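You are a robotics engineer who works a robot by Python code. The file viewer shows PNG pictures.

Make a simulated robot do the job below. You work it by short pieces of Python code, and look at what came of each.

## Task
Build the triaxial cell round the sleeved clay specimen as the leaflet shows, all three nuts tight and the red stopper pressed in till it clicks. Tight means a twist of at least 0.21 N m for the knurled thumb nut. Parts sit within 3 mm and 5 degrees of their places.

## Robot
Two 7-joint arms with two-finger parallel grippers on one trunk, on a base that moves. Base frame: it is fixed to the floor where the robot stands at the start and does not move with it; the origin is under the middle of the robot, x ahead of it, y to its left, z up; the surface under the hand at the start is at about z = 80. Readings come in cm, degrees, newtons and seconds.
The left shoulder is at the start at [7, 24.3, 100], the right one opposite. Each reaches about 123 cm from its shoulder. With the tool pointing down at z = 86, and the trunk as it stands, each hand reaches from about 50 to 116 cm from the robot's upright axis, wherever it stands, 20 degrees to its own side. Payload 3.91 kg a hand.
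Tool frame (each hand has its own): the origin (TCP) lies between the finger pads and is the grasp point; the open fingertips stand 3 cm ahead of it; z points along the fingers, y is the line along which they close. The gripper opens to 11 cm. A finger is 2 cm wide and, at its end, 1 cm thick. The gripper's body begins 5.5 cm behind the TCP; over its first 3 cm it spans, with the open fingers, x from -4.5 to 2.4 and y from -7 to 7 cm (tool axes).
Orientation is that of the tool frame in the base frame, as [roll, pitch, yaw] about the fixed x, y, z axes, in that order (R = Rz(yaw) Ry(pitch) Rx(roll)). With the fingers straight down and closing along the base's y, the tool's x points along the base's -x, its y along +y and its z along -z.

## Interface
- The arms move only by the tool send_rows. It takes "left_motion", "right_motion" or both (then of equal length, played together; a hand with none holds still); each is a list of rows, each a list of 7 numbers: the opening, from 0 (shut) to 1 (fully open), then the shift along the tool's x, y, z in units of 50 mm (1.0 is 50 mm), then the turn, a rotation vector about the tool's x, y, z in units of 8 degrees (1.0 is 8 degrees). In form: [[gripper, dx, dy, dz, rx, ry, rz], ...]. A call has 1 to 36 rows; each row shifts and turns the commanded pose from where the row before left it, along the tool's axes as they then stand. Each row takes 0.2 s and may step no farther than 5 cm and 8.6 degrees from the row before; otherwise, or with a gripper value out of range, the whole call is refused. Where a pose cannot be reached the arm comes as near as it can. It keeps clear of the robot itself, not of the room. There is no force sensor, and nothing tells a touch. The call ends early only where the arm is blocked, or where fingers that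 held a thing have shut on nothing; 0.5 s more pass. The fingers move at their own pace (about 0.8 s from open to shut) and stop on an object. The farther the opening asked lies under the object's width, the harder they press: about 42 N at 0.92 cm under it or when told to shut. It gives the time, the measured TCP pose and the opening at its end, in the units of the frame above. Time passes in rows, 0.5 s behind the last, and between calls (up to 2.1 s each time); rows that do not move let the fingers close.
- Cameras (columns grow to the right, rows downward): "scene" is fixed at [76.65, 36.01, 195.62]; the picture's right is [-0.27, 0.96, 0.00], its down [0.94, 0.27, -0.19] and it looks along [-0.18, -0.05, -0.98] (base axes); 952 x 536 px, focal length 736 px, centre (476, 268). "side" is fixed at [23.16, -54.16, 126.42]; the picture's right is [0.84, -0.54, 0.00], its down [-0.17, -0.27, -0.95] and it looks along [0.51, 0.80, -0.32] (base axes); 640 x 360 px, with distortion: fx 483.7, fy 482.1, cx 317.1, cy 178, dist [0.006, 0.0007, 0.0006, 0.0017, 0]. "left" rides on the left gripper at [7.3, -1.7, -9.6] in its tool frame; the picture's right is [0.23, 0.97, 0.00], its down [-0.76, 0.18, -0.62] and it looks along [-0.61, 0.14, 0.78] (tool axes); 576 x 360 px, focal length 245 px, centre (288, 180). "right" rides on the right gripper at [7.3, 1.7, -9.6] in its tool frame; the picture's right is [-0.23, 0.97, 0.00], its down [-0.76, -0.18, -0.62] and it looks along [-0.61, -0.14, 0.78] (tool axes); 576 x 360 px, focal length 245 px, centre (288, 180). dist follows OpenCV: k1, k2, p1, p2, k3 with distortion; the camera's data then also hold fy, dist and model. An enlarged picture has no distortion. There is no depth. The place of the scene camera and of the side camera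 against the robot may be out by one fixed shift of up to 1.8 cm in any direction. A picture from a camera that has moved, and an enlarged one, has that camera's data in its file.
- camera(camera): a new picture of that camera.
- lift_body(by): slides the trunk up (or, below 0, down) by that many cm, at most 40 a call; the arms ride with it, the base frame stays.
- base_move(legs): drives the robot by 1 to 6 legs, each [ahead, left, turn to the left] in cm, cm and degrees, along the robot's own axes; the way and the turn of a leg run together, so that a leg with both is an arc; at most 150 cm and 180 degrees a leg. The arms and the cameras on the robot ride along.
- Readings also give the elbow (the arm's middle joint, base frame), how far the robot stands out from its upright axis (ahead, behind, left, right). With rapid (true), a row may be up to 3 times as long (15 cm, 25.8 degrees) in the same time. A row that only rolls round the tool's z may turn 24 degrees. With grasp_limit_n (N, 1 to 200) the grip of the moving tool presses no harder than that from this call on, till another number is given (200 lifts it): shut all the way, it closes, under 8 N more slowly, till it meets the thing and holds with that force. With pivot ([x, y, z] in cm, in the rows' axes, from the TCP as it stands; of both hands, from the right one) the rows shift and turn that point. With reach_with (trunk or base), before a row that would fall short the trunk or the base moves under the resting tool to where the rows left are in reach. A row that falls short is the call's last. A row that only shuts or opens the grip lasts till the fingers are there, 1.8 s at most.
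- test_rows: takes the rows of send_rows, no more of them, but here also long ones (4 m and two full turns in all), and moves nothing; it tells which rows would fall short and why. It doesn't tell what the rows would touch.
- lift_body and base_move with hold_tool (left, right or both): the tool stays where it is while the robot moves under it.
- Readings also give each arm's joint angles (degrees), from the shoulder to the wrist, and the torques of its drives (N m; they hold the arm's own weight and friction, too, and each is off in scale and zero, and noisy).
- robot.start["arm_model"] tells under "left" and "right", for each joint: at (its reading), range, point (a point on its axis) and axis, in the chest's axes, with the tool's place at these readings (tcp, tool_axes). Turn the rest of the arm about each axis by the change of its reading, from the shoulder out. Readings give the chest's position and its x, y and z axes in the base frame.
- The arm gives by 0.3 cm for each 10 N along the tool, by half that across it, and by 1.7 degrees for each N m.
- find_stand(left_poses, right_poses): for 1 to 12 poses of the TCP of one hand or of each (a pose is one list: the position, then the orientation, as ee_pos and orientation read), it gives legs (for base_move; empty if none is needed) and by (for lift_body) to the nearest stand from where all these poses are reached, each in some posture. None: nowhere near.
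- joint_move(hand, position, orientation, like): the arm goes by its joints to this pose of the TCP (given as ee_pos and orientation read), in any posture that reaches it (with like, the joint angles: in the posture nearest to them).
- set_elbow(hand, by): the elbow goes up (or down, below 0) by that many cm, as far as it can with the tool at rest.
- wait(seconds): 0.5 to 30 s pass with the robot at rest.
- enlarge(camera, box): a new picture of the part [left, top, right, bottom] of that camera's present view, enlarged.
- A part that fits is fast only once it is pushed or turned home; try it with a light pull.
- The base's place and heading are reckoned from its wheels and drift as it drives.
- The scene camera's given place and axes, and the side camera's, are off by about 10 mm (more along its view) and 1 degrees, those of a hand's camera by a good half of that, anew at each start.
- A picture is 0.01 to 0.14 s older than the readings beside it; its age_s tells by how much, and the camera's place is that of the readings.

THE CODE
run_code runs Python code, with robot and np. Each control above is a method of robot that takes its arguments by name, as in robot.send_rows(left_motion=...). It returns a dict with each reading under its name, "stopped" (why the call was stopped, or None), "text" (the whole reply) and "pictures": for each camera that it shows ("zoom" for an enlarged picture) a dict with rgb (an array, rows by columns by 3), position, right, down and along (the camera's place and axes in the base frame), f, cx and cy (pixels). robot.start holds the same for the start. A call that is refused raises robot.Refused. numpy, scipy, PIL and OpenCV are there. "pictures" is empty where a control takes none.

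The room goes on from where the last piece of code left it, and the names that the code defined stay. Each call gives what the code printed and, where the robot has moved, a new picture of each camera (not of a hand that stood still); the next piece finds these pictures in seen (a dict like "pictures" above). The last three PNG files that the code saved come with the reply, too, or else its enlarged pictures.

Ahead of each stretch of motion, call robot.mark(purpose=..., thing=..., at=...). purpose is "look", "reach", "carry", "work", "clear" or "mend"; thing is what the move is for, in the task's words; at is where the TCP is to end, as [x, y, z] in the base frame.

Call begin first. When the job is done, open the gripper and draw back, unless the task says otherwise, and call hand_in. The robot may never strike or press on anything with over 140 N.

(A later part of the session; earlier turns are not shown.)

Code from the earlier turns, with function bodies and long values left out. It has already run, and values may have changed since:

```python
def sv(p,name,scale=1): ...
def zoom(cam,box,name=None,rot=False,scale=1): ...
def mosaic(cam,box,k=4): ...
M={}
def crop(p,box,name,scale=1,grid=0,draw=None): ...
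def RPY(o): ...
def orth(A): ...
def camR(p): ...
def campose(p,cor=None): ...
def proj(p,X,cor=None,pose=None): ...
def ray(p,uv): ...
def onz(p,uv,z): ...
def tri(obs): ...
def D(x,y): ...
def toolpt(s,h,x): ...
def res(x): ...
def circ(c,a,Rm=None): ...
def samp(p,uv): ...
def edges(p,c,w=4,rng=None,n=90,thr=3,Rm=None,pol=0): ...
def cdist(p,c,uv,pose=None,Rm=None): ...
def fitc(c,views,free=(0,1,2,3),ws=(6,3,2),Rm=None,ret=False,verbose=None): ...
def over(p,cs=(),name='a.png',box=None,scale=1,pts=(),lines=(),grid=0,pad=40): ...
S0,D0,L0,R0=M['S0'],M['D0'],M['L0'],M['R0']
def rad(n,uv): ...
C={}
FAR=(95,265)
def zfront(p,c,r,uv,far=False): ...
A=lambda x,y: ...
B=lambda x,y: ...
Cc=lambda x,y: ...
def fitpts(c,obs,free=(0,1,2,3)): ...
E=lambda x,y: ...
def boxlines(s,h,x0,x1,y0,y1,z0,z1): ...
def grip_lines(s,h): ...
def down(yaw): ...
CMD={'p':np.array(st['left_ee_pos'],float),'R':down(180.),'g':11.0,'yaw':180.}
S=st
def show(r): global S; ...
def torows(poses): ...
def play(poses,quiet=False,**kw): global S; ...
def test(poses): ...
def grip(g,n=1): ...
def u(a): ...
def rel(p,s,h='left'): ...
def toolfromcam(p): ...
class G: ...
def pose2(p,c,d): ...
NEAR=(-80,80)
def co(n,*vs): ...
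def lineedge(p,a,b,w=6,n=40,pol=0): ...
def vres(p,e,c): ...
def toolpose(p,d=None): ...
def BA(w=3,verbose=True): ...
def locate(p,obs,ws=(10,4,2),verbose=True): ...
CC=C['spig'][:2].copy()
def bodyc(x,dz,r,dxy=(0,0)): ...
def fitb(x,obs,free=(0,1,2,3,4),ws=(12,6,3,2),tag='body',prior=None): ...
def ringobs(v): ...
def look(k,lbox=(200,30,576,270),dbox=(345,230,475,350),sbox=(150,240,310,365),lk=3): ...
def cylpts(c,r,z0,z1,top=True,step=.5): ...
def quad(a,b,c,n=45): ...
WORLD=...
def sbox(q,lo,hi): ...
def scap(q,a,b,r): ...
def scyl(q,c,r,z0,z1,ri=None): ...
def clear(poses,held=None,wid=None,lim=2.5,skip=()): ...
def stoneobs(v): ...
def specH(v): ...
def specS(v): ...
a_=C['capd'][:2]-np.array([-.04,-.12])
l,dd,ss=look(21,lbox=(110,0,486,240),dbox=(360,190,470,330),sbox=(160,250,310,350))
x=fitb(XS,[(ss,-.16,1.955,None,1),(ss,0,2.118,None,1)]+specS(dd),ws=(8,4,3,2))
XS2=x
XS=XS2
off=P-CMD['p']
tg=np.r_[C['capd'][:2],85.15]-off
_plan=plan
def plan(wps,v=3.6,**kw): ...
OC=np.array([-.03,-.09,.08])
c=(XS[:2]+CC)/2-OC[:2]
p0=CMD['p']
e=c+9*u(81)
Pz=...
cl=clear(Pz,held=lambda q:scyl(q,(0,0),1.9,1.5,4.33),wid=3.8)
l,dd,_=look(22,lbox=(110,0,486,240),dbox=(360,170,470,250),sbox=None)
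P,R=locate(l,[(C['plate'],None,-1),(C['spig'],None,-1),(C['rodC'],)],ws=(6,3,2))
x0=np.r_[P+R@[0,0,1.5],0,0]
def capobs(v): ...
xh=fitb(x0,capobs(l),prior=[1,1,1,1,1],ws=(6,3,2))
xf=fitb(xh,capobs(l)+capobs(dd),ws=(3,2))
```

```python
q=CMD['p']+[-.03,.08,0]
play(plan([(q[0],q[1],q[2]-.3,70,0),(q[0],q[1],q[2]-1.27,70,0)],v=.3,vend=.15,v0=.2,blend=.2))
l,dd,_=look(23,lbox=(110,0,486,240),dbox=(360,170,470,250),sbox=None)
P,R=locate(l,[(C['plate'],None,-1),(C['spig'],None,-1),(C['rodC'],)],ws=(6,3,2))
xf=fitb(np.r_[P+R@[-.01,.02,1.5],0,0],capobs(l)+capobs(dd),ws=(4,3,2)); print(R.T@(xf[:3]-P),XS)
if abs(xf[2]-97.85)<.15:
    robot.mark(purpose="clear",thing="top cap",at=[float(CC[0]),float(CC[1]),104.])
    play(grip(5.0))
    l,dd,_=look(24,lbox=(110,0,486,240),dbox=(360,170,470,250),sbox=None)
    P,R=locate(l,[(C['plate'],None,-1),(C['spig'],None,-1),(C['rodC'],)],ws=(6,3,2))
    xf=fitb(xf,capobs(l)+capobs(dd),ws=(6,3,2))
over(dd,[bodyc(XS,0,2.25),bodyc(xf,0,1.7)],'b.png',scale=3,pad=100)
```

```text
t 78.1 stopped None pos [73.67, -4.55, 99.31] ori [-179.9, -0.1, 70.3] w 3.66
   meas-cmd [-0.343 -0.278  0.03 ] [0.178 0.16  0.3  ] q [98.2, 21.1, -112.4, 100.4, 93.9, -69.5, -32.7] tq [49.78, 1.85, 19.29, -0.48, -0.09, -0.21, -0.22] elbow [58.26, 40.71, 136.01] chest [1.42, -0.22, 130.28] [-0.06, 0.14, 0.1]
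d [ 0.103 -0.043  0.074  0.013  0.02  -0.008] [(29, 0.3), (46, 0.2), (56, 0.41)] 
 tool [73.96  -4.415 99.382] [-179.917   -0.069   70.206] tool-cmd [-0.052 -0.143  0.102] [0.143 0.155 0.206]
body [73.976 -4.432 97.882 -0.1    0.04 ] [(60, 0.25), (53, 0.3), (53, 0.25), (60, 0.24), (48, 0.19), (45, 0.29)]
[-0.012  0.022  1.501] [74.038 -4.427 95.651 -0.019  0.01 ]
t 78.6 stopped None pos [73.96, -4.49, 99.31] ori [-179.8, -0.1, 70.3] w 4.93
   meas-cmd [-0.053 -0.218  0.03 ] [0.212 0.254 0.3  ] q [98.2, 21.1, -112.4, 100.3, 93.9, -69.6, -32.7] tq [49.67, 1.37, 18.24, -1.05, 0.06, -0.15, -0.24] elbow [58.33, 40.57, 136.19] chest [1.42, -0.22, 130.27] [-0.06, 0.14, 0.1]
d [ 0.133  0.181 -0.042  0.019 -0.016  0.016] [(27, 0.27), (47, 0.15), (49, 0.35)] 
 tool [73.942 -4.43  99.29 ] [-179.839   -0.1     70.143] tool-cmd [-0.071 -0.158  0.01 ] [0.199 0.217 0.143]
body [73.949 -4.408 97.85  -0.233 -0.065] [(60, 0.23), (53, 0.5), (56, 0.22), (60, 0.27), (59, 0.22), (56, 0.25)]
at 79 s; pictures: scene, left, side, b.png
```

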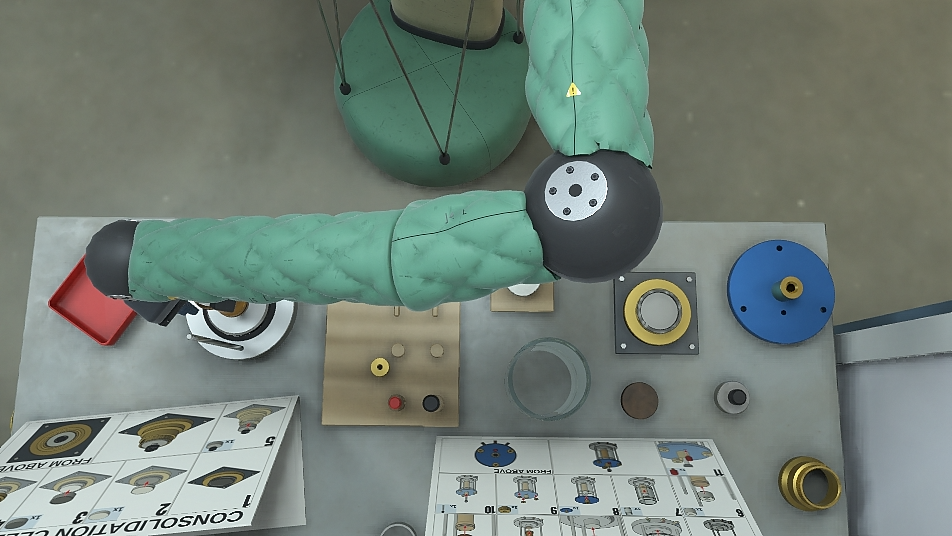

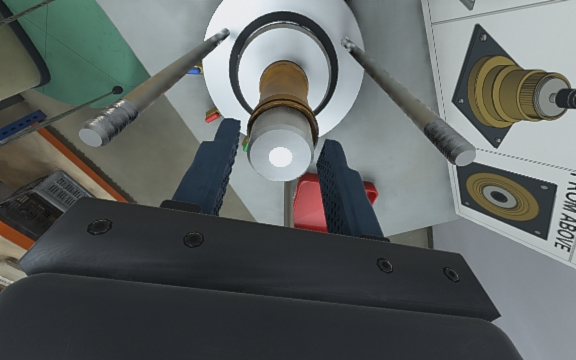

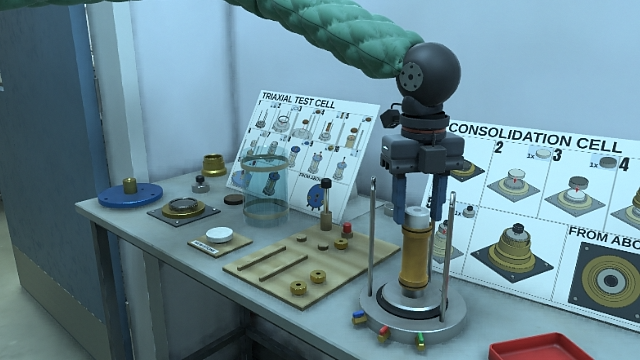

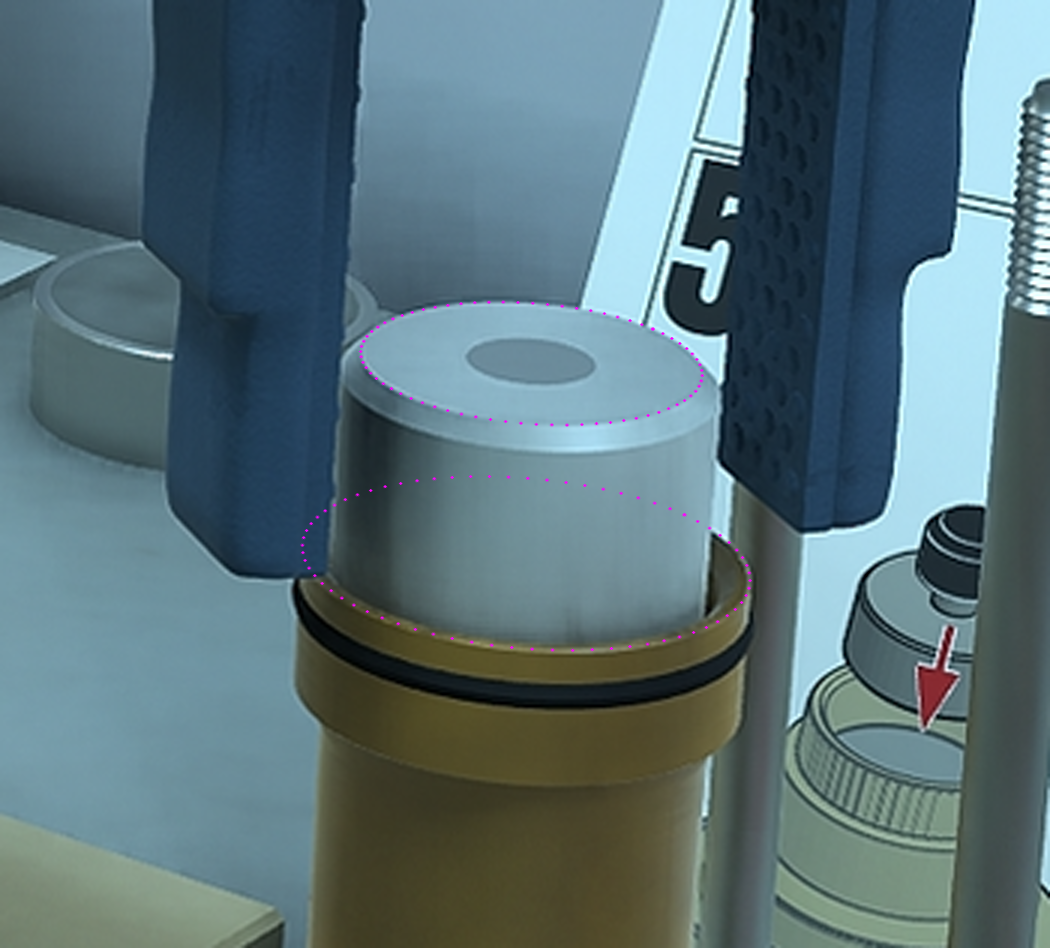

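```python
XCAP=xf; WORLD['cap']=cylpts(XCAP,1.9,95.6,97.85)
CY=C['cyli'][:2].copy()
for z,pol in ((96.8,0),(94.6,0),(93.5,0),(83.3,0),(82.1,0),(80.0,0)):
    fitc([*CY,z,5.57 if 81<z<96 else 5.5],[(D0,NEAR,pol)],free=(2,3),ws=(5,3,2),verbose='D0')
fitc([*CY,96.8,5.5],[(M['S1'],NEAR),(L0,FAR)],ws=(3,2),verbose='outer')
gp=CY+5.2*u(202.4)-np.array([-.1,-.05])
p0=CMD['p']; e=p0[:2]+9*u(80)
Pz=plan([(p0[0],p0[1],103.5,70,5.0,2),(*e,104,75,4.2),(gp[0],gp[1],104,112.3,2.6,None,(0,0,0)),(*gp,101,112.3,2.6,1.5)],blend=[2.2,6,3]); cl=clear(Pz); test(Pz)
robot.mark(purpose="reach",thing="clear cylinder",at=[float(gp[0]),float(gp[1]),95.8])
play(Pz)
l,dd,ss=look(25,lbox=(200,0,576,240),dbox=(225,130,310,240),sbox=(490,325,610,430))
cs=[np.r_[CY,96.8,5.5],np.r_[CY,96.8,4.91],np.r_[CY,80,5.5]]
over(l,cs,'a.png',box=[0,0,1128,720]); over(dd,cs,'b.png',scale=2,pad=100); over(ss,cs,'c.png',scale=2)
```

```text
D0 [72.041 43.692 96.848  5.551] [(81, 0.34)]
D0 [72.041 43.692 94.639  5.556] [(82, 0.26)]
D0 [72.041 43.692 93.417  5.52 ] [(83, 0.2)]
D0 [72.041 43.692 83.218  5.534] [(88, 0.23)]
D0 [72.041 43.692 82.025  5.551] [(89, 0.28)]
D0 [72.041 43.692 79.816  5.496] [(85, 0.25)]
outer [72.036 43.691 96.807  5.505] [(57, 0.37), (82, 0.22)]
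18 rows; clearance {'rodB': (1.44, 'finger', 3), 'spec': (0.97, 'tip', 0), 'cap': (0.58, 'tip', 0), 'rodC': (1.51, 'finger', 3), 'cyl': (1.24, 'tip', 17)}
18 rows: every row is in reach
t 83.5 stopped None pos [67.15, 41.56, 100.83] ori [180.0, 0.0, 112.1] w 2.58
   meas-cmd [-0.183 -0.2   -0.17 ] [-0.   0.  -0.2] q [107.1, 67.7, -121.4, 115.1, 88.9, -73.0, -22.0] tq [31.9, -7.01, 18.85, 0.24, 0.14, -0.25, -0.35] elbow [29.72, 72.57, 135.31] chest [1.17, 0.22, 129.9] [-0.06, 0.14, 0.1]
at 83 s; pictures: scene, right, left, side, a.png, b.png, c.png
```

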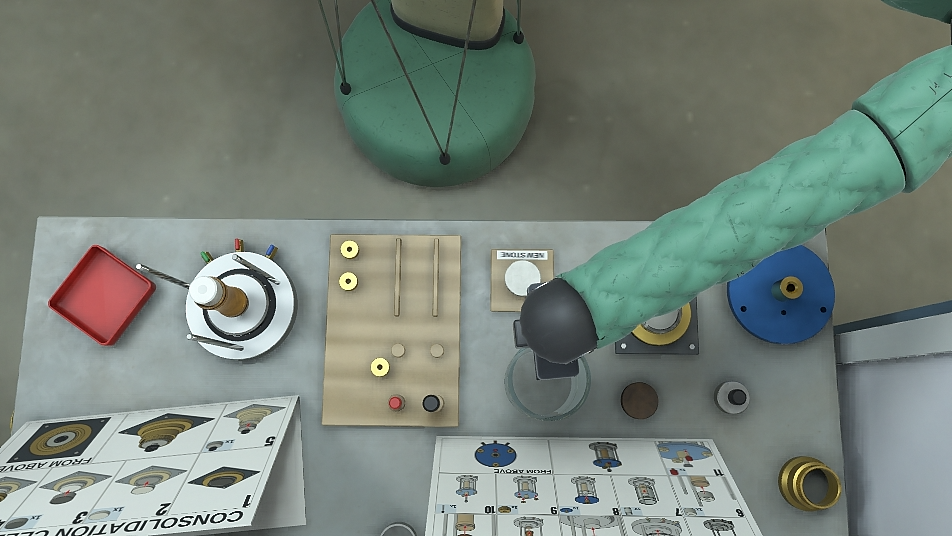

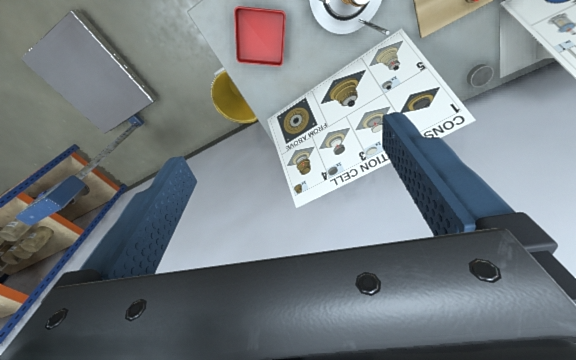

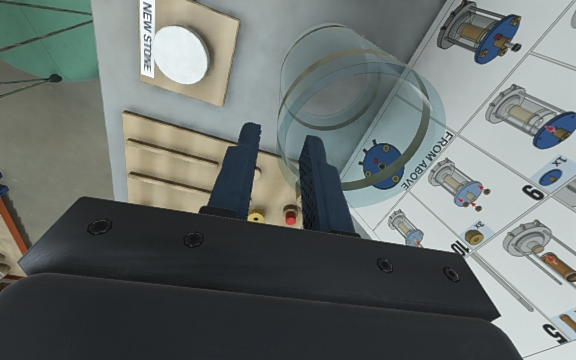

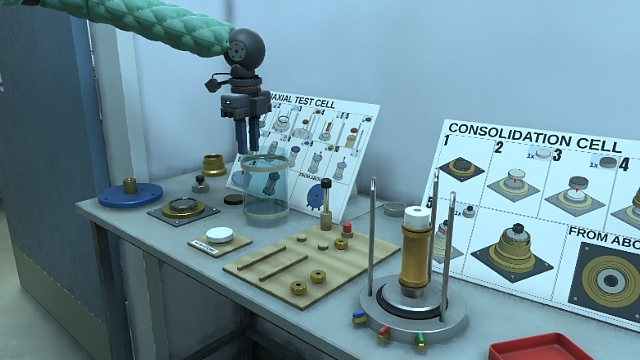

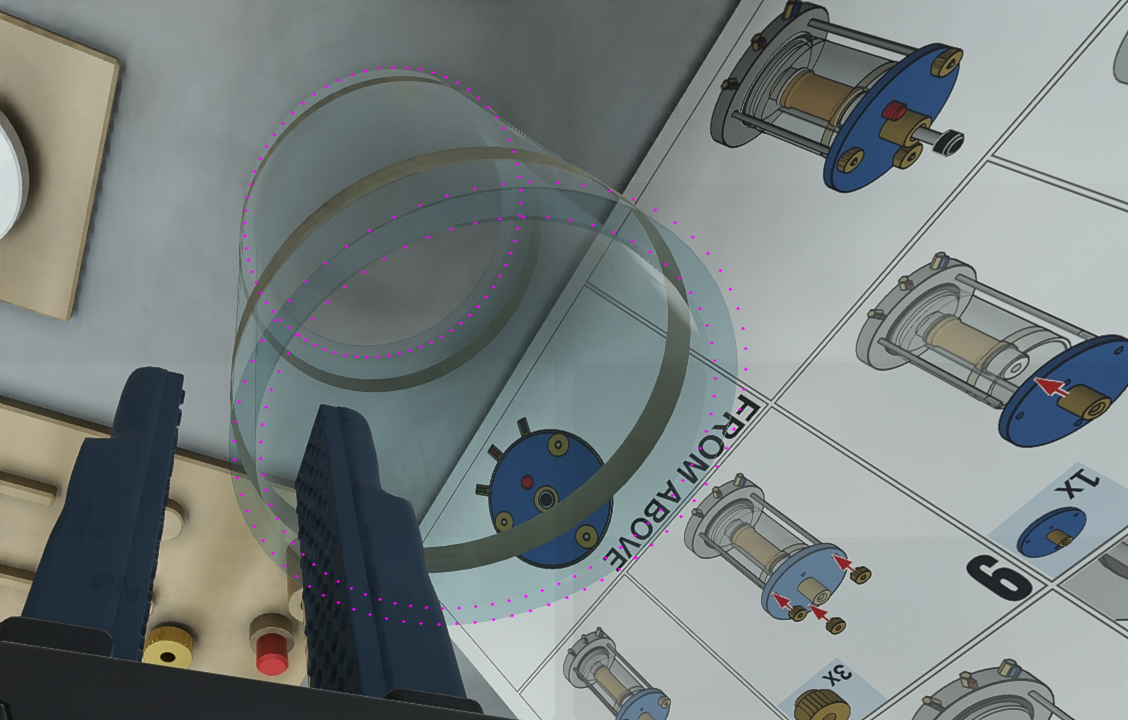

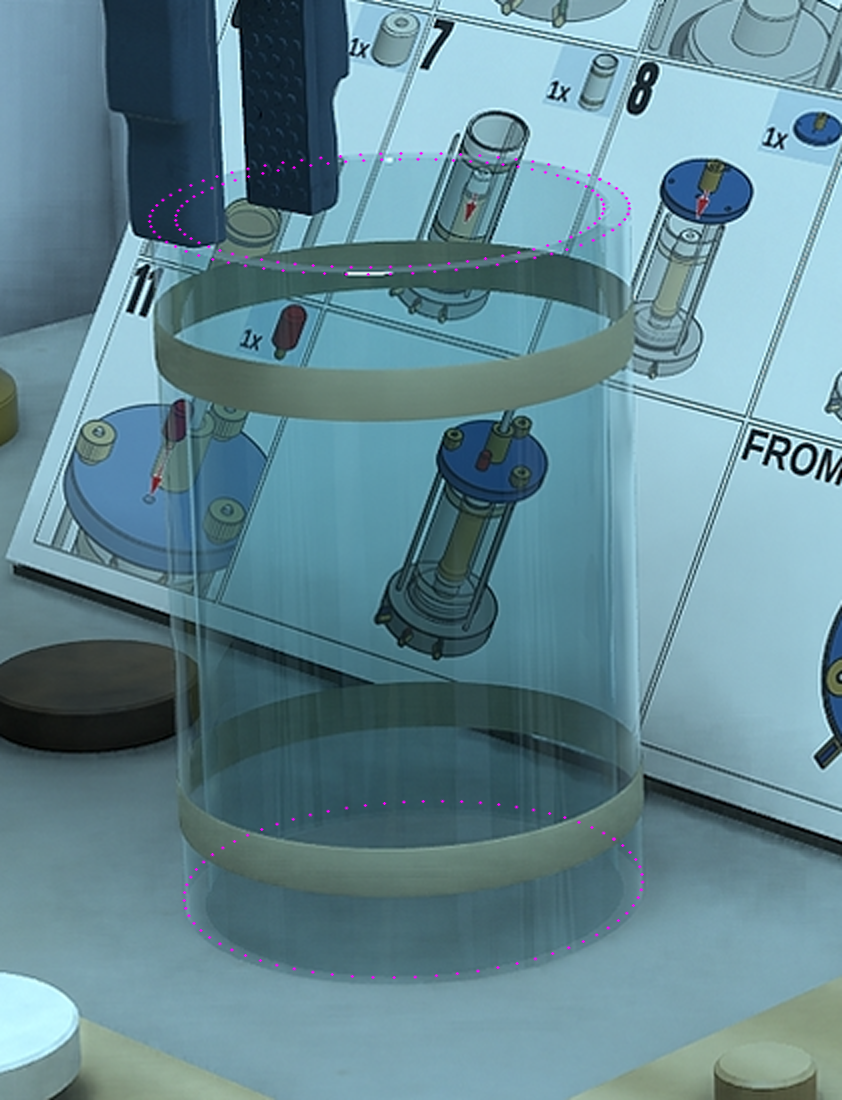

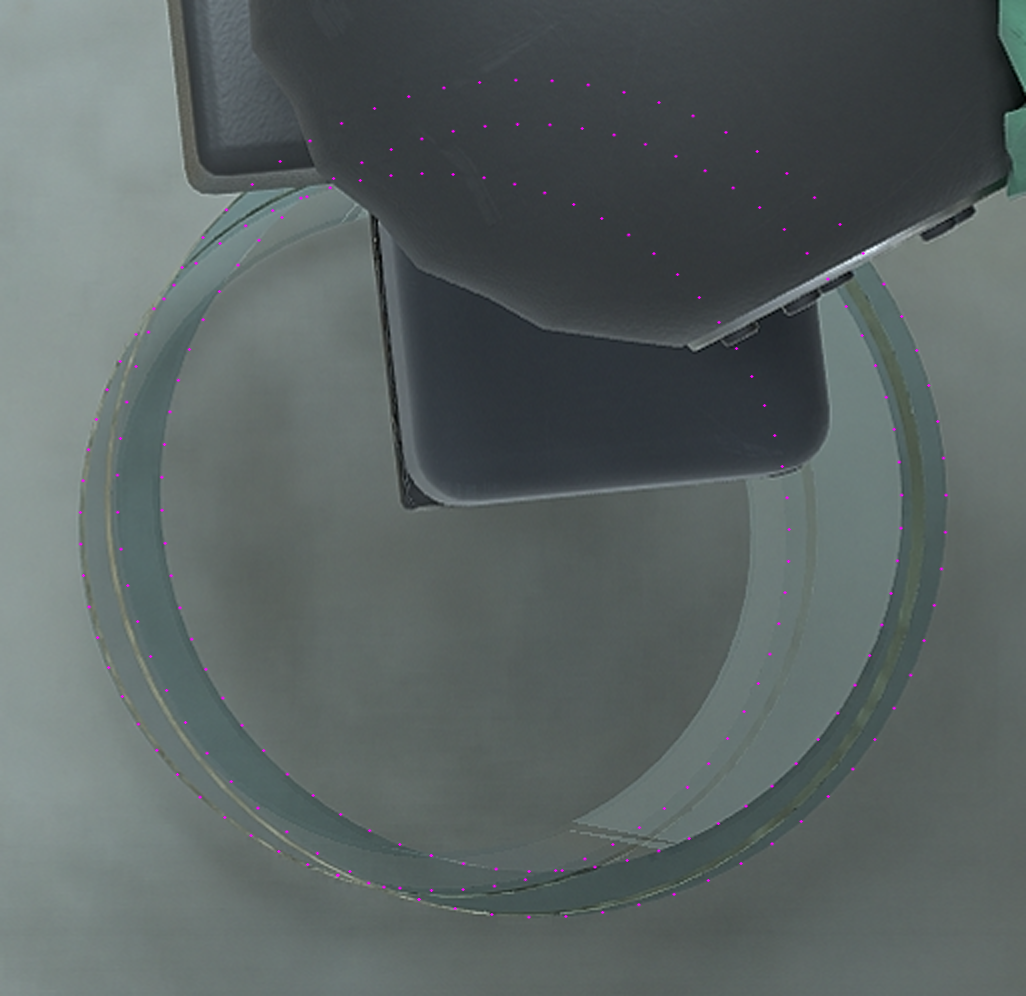

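```python
XC=np.r_[CY,96.82,0,0]
def cylH(v): return [(v,0,5.5,FAR,0),(v,0,4.91,None,0),(v,-2.2,5.55,(110,250),0),(v,-3.4,5.55,(110,250),0),(v,-13.6,5.55,(110,250),1),(v,-14.8,5.55,(110,250),-1)]
def cylS(v): return [(v,-2.2,5.55,NEAR,0),(v,-3.4,5.55,NEAR,0),(v,-13.6,5.55,NEAR,0),(v,-14.8,5.55,NEAR,0),(v,-2.2,5.55,FAR,0),(v,-13.6,5.55,FAR,0)]
P,R=locate(l,[(bodyc(XC,o[1],o[2])[0],o[3],o[4]) for o in cylH(l)]+[(C['nut3'],),(C['stop'],)],ws=(10,6,3,2))
fitb(XC,cylS(dd)+cylH(l),ws=(3,2))
off=P-CMD['p']; tg=np.r_[CY+5.19*u(202.3),95.9]-off*[1,1,0]
play(plan([(tg[0],tg[1],99.5,112.3,2.6),(*tg,112.3,2.2)],v=1.3,blend=.5))
play(grip(0),grasp_limit_n=40)
l,dd,_=look(26,lbox=(200,0,576,240),dbox=(225,130,310,240),sbox=None)
P,R=locate(l,[(bodyc(XC,o[1],o[2])[0],o[3],o[4]) for o in cylH(l)]+[(C['nut3'],),(C['stop'],)],ws=(10,6,3,2))
x=fitb(XC,cylS(dd)+cylH(l),ws=(4,3,2)); print(R.T@(x[:3]-P)); RELC=R.T@(x[:3]-P)
over(l,[bodyc(x,0,5.5),bodyc(x,-17,5.5)],'a.png',box=[0,0,1128,720]); over(dd,[bodyc(x,0,5.5),bodyc(x,-17,5.5)],'b.png',scale=2,pad=100)
```

```text
d [ 0.067  0.132  0.02  -0.044 -0.04   0.069] [(45, 0.55), (40, 0.48), (44, 0.21), (43, 0.21), (60, 0.23), (58, 0.24), (60, 0.24), (53, 0.25)] 
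 tool [ 67.191  41.658 100.842] [-179.959    0.022  111.991] tool-cmd [-0.142 -0.102 -0.158] [-0.036  0.03  -0.309]
body [72.047 43.696 96.819 -0.05   0.028] [(55, 0.25), (58, 0.26), (55, 0.24), (60, 0.26), (57, 0.26), (53, 0.5), (46, 0.48), (40, 0.55), (46, 0.25), (45, 0.24), (60, 0.24), (59, 0.26)]
t 85.5 stopped None pos [67.12, 41.81, 95.97] ori [-179.9, 0.1, 112.1] w 2.3
   meas-cmd [-0.26  -0.015  0.07 ] [-0.13   0.055 -0.2  ] q [103.5, 66.6, -122.9, 113.6, 86.3, -68.8, -21.7] tq [32.5, -5.21, 17.54, 2.29, -0.1, -0.15, -0.35] elbow [31.21, 72.94, 133.74] chest [1.18, 0.22, 129.93] [-0.06, 0.14, 0.1]
t 86.1 stopped None pos [67.16, 41.85, 95.92] ori [-179.9, 0.1, 112.1] w 0.61
   meas-cmd [-0.22   0.025  0.02 ] [-0.13   0.055 -0.2  ] q [103.4, 66.6, -122.8, 113.6, 86.3, -68.8, -21.8] tq [33.4, -5.37, 18.06, 0.55, -0.02, -0.35, -0.21] elbow [31.21, 72.94, 133.74] chest [1.18, 0.23, 129.93] [-0.06, 0.14, 0.1]
d [ 0.052  0.084 -0.023  0.065  0.006  0.019] [(17, 0.18), (20, 0.56), (40, 0.22), (48, 0.21), (50, 0.26), (50, 0.25), (0, None), (0, None)] 
 tool [67.221 41.903 95.895] [-179.909    0.081  112.066] tool-cmd [-0.16   0.079 -0.005] [-0.109  0.054 -0.234]
body [72.079 43.717 96.807 -0.155  0.099] [(41, 0.27), (45, 0.27), (60, 0.29), (60, 0.54), (35, 0.33), (54, 0.36), (15, 0.42), (23, 1.07), (41, 0.29), (48, 0.22), (52, 0.24), (50, 0.25)]
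[-0.145  5.182 -0.92 ]
at 86 s; pictures: scene, left, side, a.png, b.png
```

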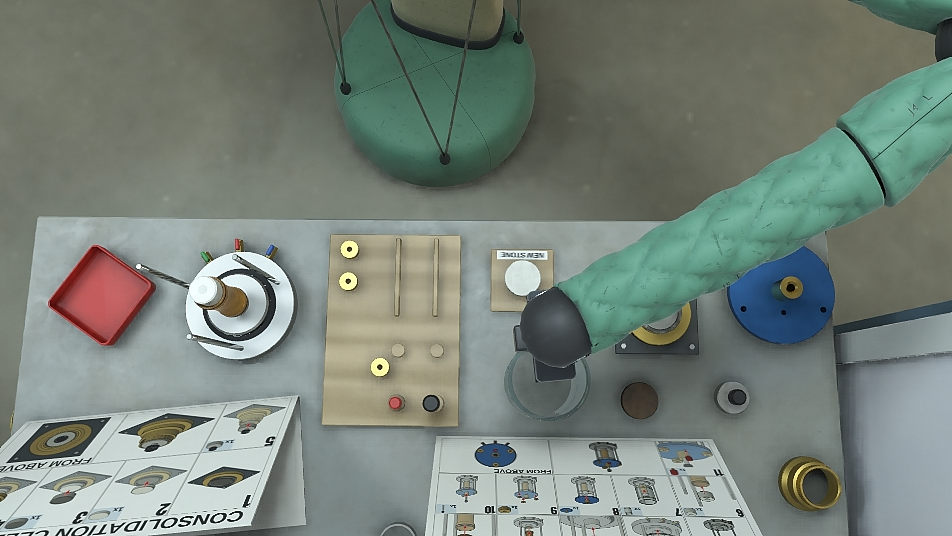

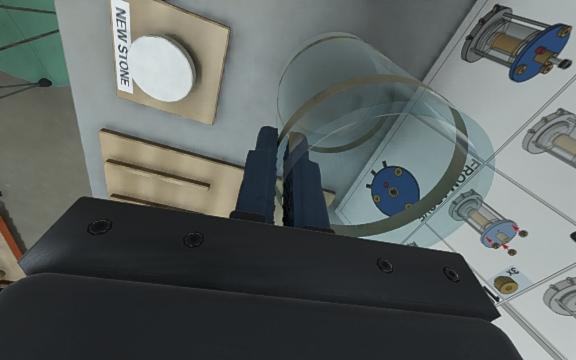

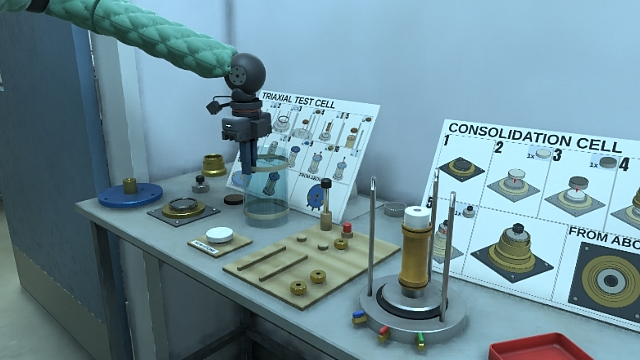

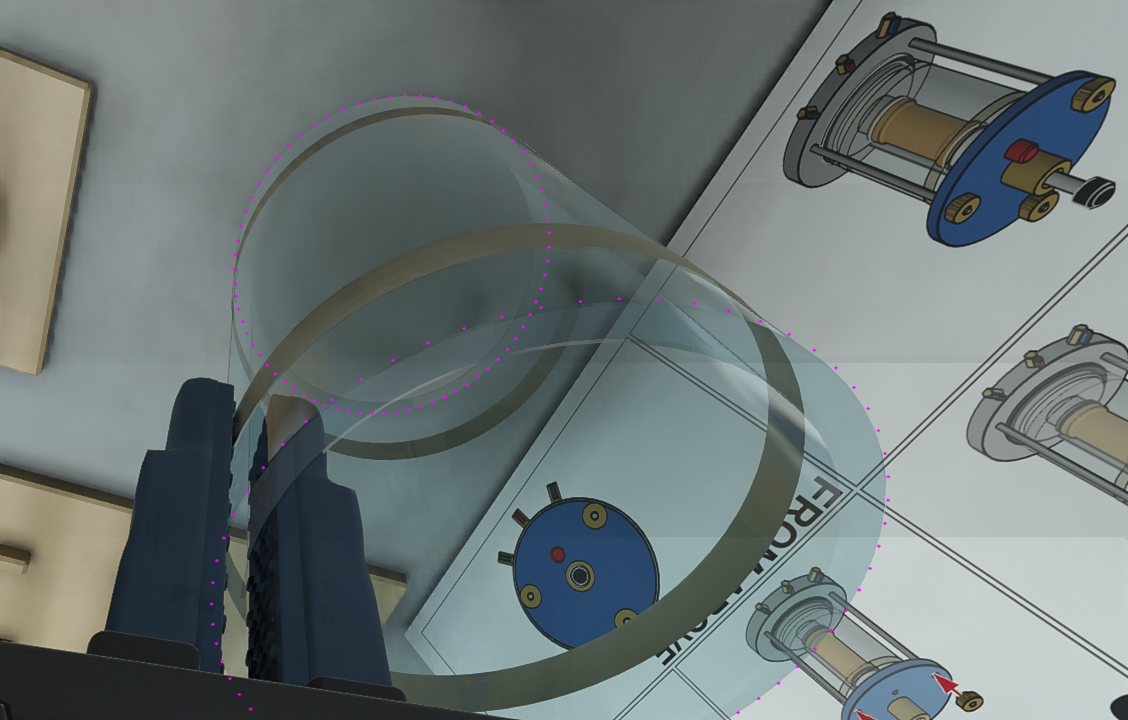

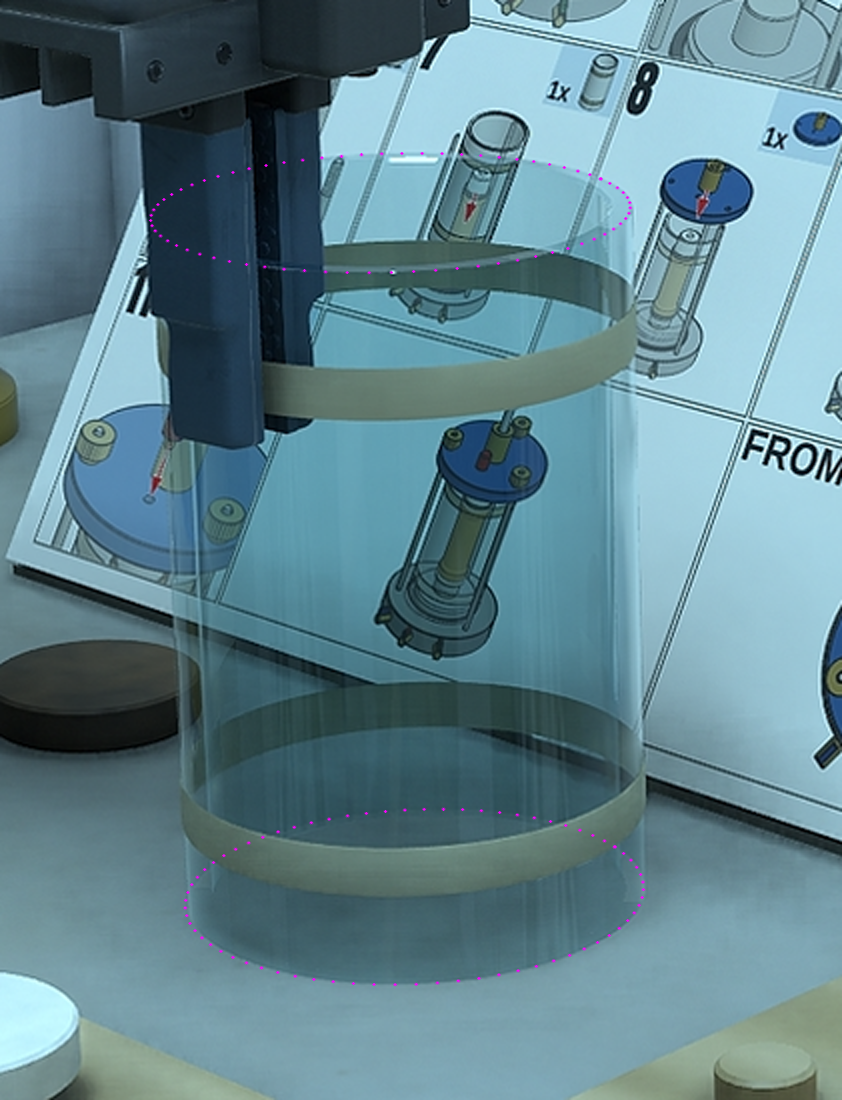

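```python
del WORLD['cyl']
c=CC-(down(112.4)@RELC)[:2]-np.array([-.1,-.25]); p0=CMD['p']
Pz=plan([(p0[0]-.5,p0[1]-.2,104,112.3,0,2),(p0[0]-.5,p0[1]-12,122,112.3,0,3),(c[0],c[1]+6,122.3,112.3,0,3),(*c,122,112.3,0,1.5),(*c,120.6,112.3,0,.8)],blend=[5,10,3,1.4],acc=.45,v0=.3)
heldcyl=lambda q:scyl(q,RELC,5.56,-.92,16.08,4.9)
cl=clear(Pz,held=heldcyl,wid=.6,lim=5); test(Pz)
assert min(v[0] for v in cl.values())>1.2 and len(Pz)<=36
robot.mark(purpose="carry",thing="clear cylinder",at=[float(c[0]),float(c[1]),98.7])
play(Pz)
l,dd,ss=look(27,lbox=(200,0,576,240),dbox=(365,45,490,215),sbox=(40,220,260,360))
P,R=locate(l,[(C['plate'],None,-1),(C['spig'],None,-1),(C['rodC'],),(C['rodB'],),(bodyc(XCAP,0,.647)[0],)],ws=(6,3,2))
x=fitb(np.r_[P+R@RELC,0,0],cylS(dd)+cylH(l),ws=(14,8,4,3,2)); print(R.T@(x[:3]-P),bodyc(x,-17,5.5)[0],CC)
cs=[bodyc(x,0,5.5),bodyc(x,-13.6,5.55),bodyc(x,-17,5.5)]
over(l,cs,'a.png',box=[0,0,1128,720]); over(dd,cs,'b.png',scale=1.5,pad=200); over(ss,cs,'c.png',scale=1.3,pad=300)
```

```text
28 rows; clearance {'leaf1': (2.64, 'held', 0), 'rodB': (1.79, 'held', 27), 'rodC': (1.76, 'held', 27), 'rodA': (1.95, 'held', 27), 'rhand': (4.2, 'ball', 27)}
28 rows: every row is in reach
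t 92.8 stopped None pos [69.21, -6.3, 120.7] ori [-179.7, -0.1, 112.2] w 0.6
   meas-cmd [-0.031 -0.252  0.1  ] [-0.021  0.316 -0.1  ] q [114.1, 22.1, -106.6, 105.9, 109.5, -77.5, 10.7] tq [48.7, 1.59, 20.4, -4.75, -0.13, -0.22, -0.4] elbow [54.33, 41.23, 150.24] chest [1.44, -0.23, 129.91] [-0.06, 0.14, 0.1]
d [-0.019  0.154 -0.096  0.026  0.029  0.032] [(37, 0.24), (48, 0.23), (51, 0.22), (58, 0.25), (60, 0.23)] 
 tool [ 69.165  -6.205 120.751] [-179.827   -0.063  112.134] tool-cmd [-0.076 -0.156  0.151] [-0.007  0.184 -0.166]
body [ 74.006  -4.434 121.681   0.031   0.424] [(51, 0.21), (50, 0.26), (59, 0.42), (56, 0.45), (49, 0.25), (57, 0.31), (18, 0.55), (14, 0.68), (40, 0.56), (47, 0.3), (36, 0.46), (34, 0.44)]
[-0.183  5.149 -0.945] [ 73.88   -4.425 104.681   5.5  ] [73.988 -4.458]
at 93 s; pictures: scene, left, side, a.png, b.png, c.png
```

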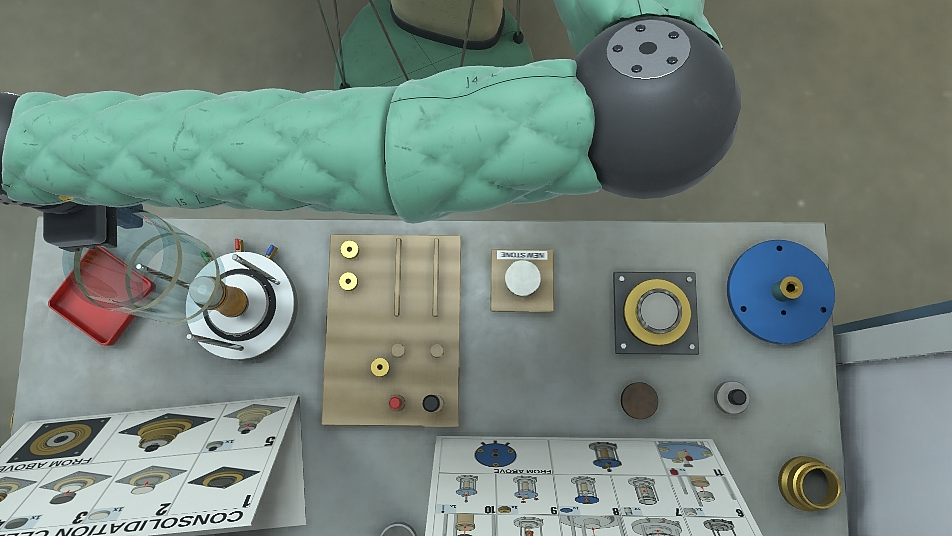

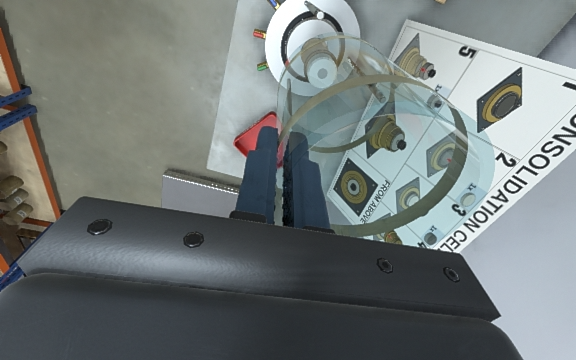

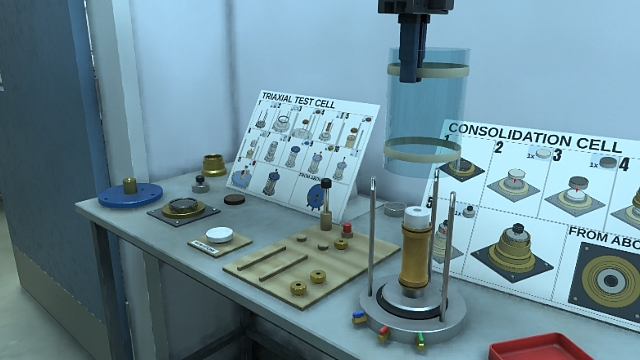

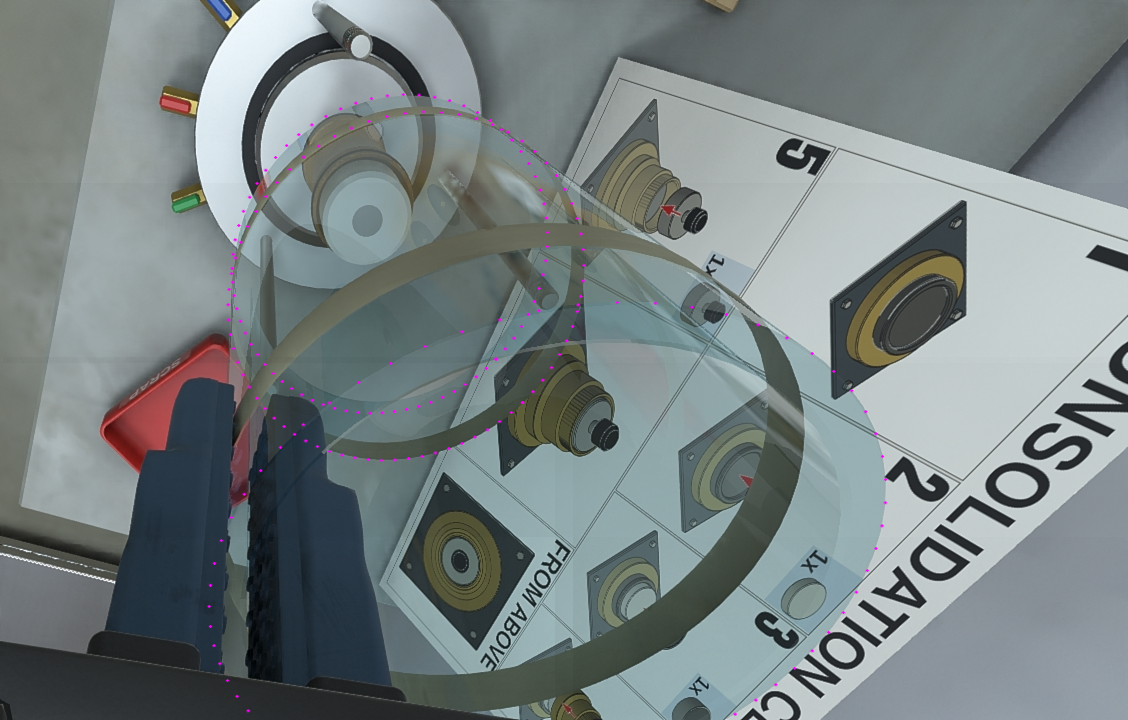

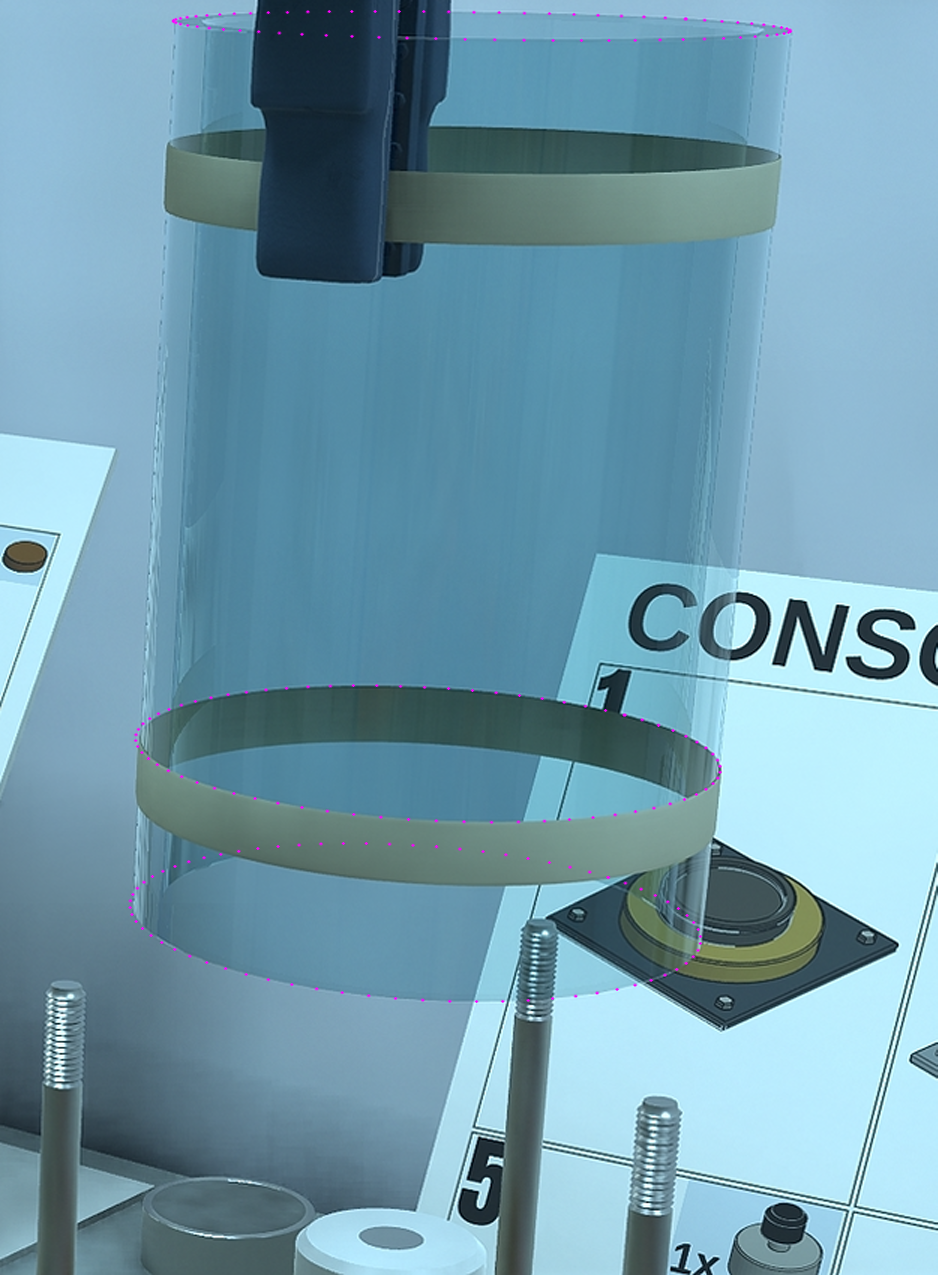

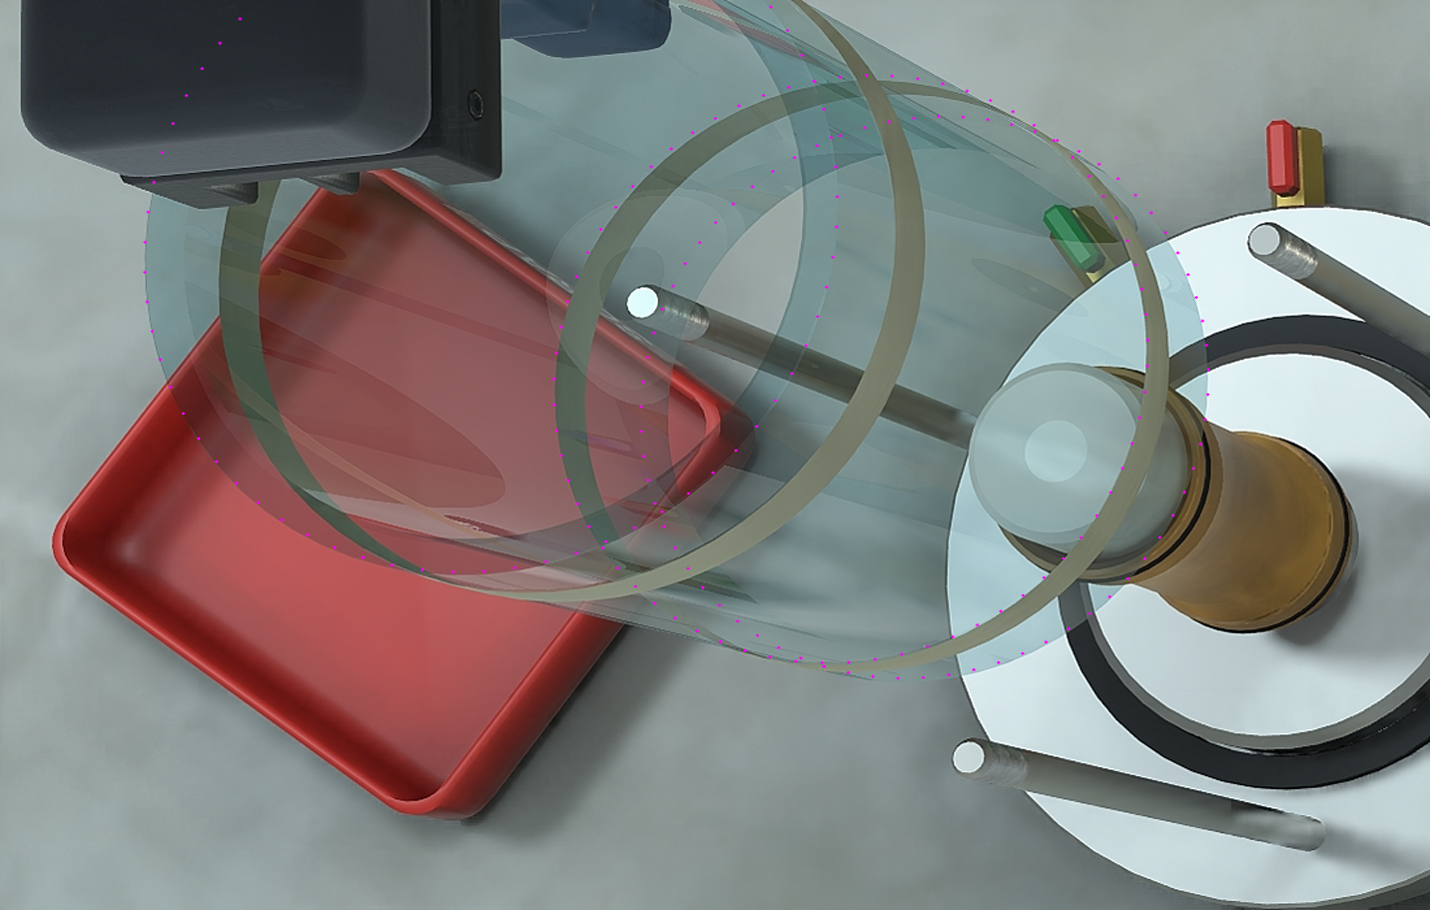

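```python
q=CMD['p']+[0,-.05,0]
play(plan([(q[0],q[1],117,112.3,0,1.2,(0,-.3,0)),(q[0],q[1],100.35,112.3,0,1.8)],blend=1,acc=.4,vend=.2,v0=.3))
l,dd,ss=look(28,lbox=(200,0,576,240),dbox=(355,170,480,330),sbox=(130,240,310,360))
P,R=locate(l,[(C['plate'],None,-1),(C['rodC'],),(C['rodB'],),(bodyc(XCAP,0,.647)[0],)],ws=(6,3,2))
def cylT(v): return [(v,-13.6,5.55,(-110,20),0),(v,-14.8,5.55,(-80,20),0),(v,-2.2,5.55,(-150,0),0)]
x=fitb(np.r_[P+R@RELC,0,0],cylS(dd)+cylH(l)+cylT(ss),ws=(8,4,3,2)); print(R.T@(x[:3]-P),bodyc(x,-17,5.5)[0],CC)
x2=fitb(x,cylS(dd)+cylT(ss),ws=(3,2)); print(bodyc(x2,-17,5.5)[0])
cs=[bodyc(x,0,5.5),bodyc(x,-13.6,5.55),bodyc(x,-17,5.5)]
over(l,cs,'a.png',box=[0,0,1128,720]); over(dd,cs,'b.png',scale=1.5,pad=200); over(ss,cs,'c.png',scale=1.6,pad=300)
```

```text
t 96.2 stopped None pos [69.18, -6.37, 100.33] ori [180.0, -0.1, 112.1] w 0.6
   meas-cmd [-0.061 -0.272 -0.02 ] [ 0.093  0.338 -0.2  ] q [102.5, 19.3, -115.5, 105.8, 95.5, -66.4, 15.1] tq [51.75, 1.63, 20.2, -1.47, -0.25, -0.27, -0.18] elbow [58.21, 39.1, 139.82] chest [1.47, -0.25, 129.94] [-0.06, 0.14, 0.1]
d [ 0.076  0.007 -0.165  0.007 -0.008  0.031] [(31, 0.25), (0, None), (60, 0.62), (60, 0.22)] 
 tool [ 69.24   -6.315 100.344] [179.849  -0.042 112.122] tool-cmd [-0.001 -0.217 -0.006] [ 0.096  0.176 -0.178]
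body [ 74.068  -4.515 101.294  -0.005  -0.027] [(35, 0.59), (42, 0.78), (50, 1.05), (55, 1.04), (42, 0.32), (35, 0.22), (16, 0.9), (20, 0.64), (43, 0.65), (46, 0.55), (24, 0.63), (21, 0.53), (54, 0.29), (55, 0.29), (57, 0.54)]
[-0.15   5.154 -0.937] [74.076 -4.517 84.294  5.5  ] [73.988 -4.458]
body [ 74.088  -4.535 101.32    0.085   0.016] [(40, 0.31), (44, 0.37), (53, 0.46), (54, 0.24), (43, 0.77), (33, 0.98), (57, 0.29), (54, 0.26), (57, 0.49)]
[74.084 -4.51  84.32   5.5  ]
at 96 s; pictures: scene, left, side, a.png, b.png, c.png
```

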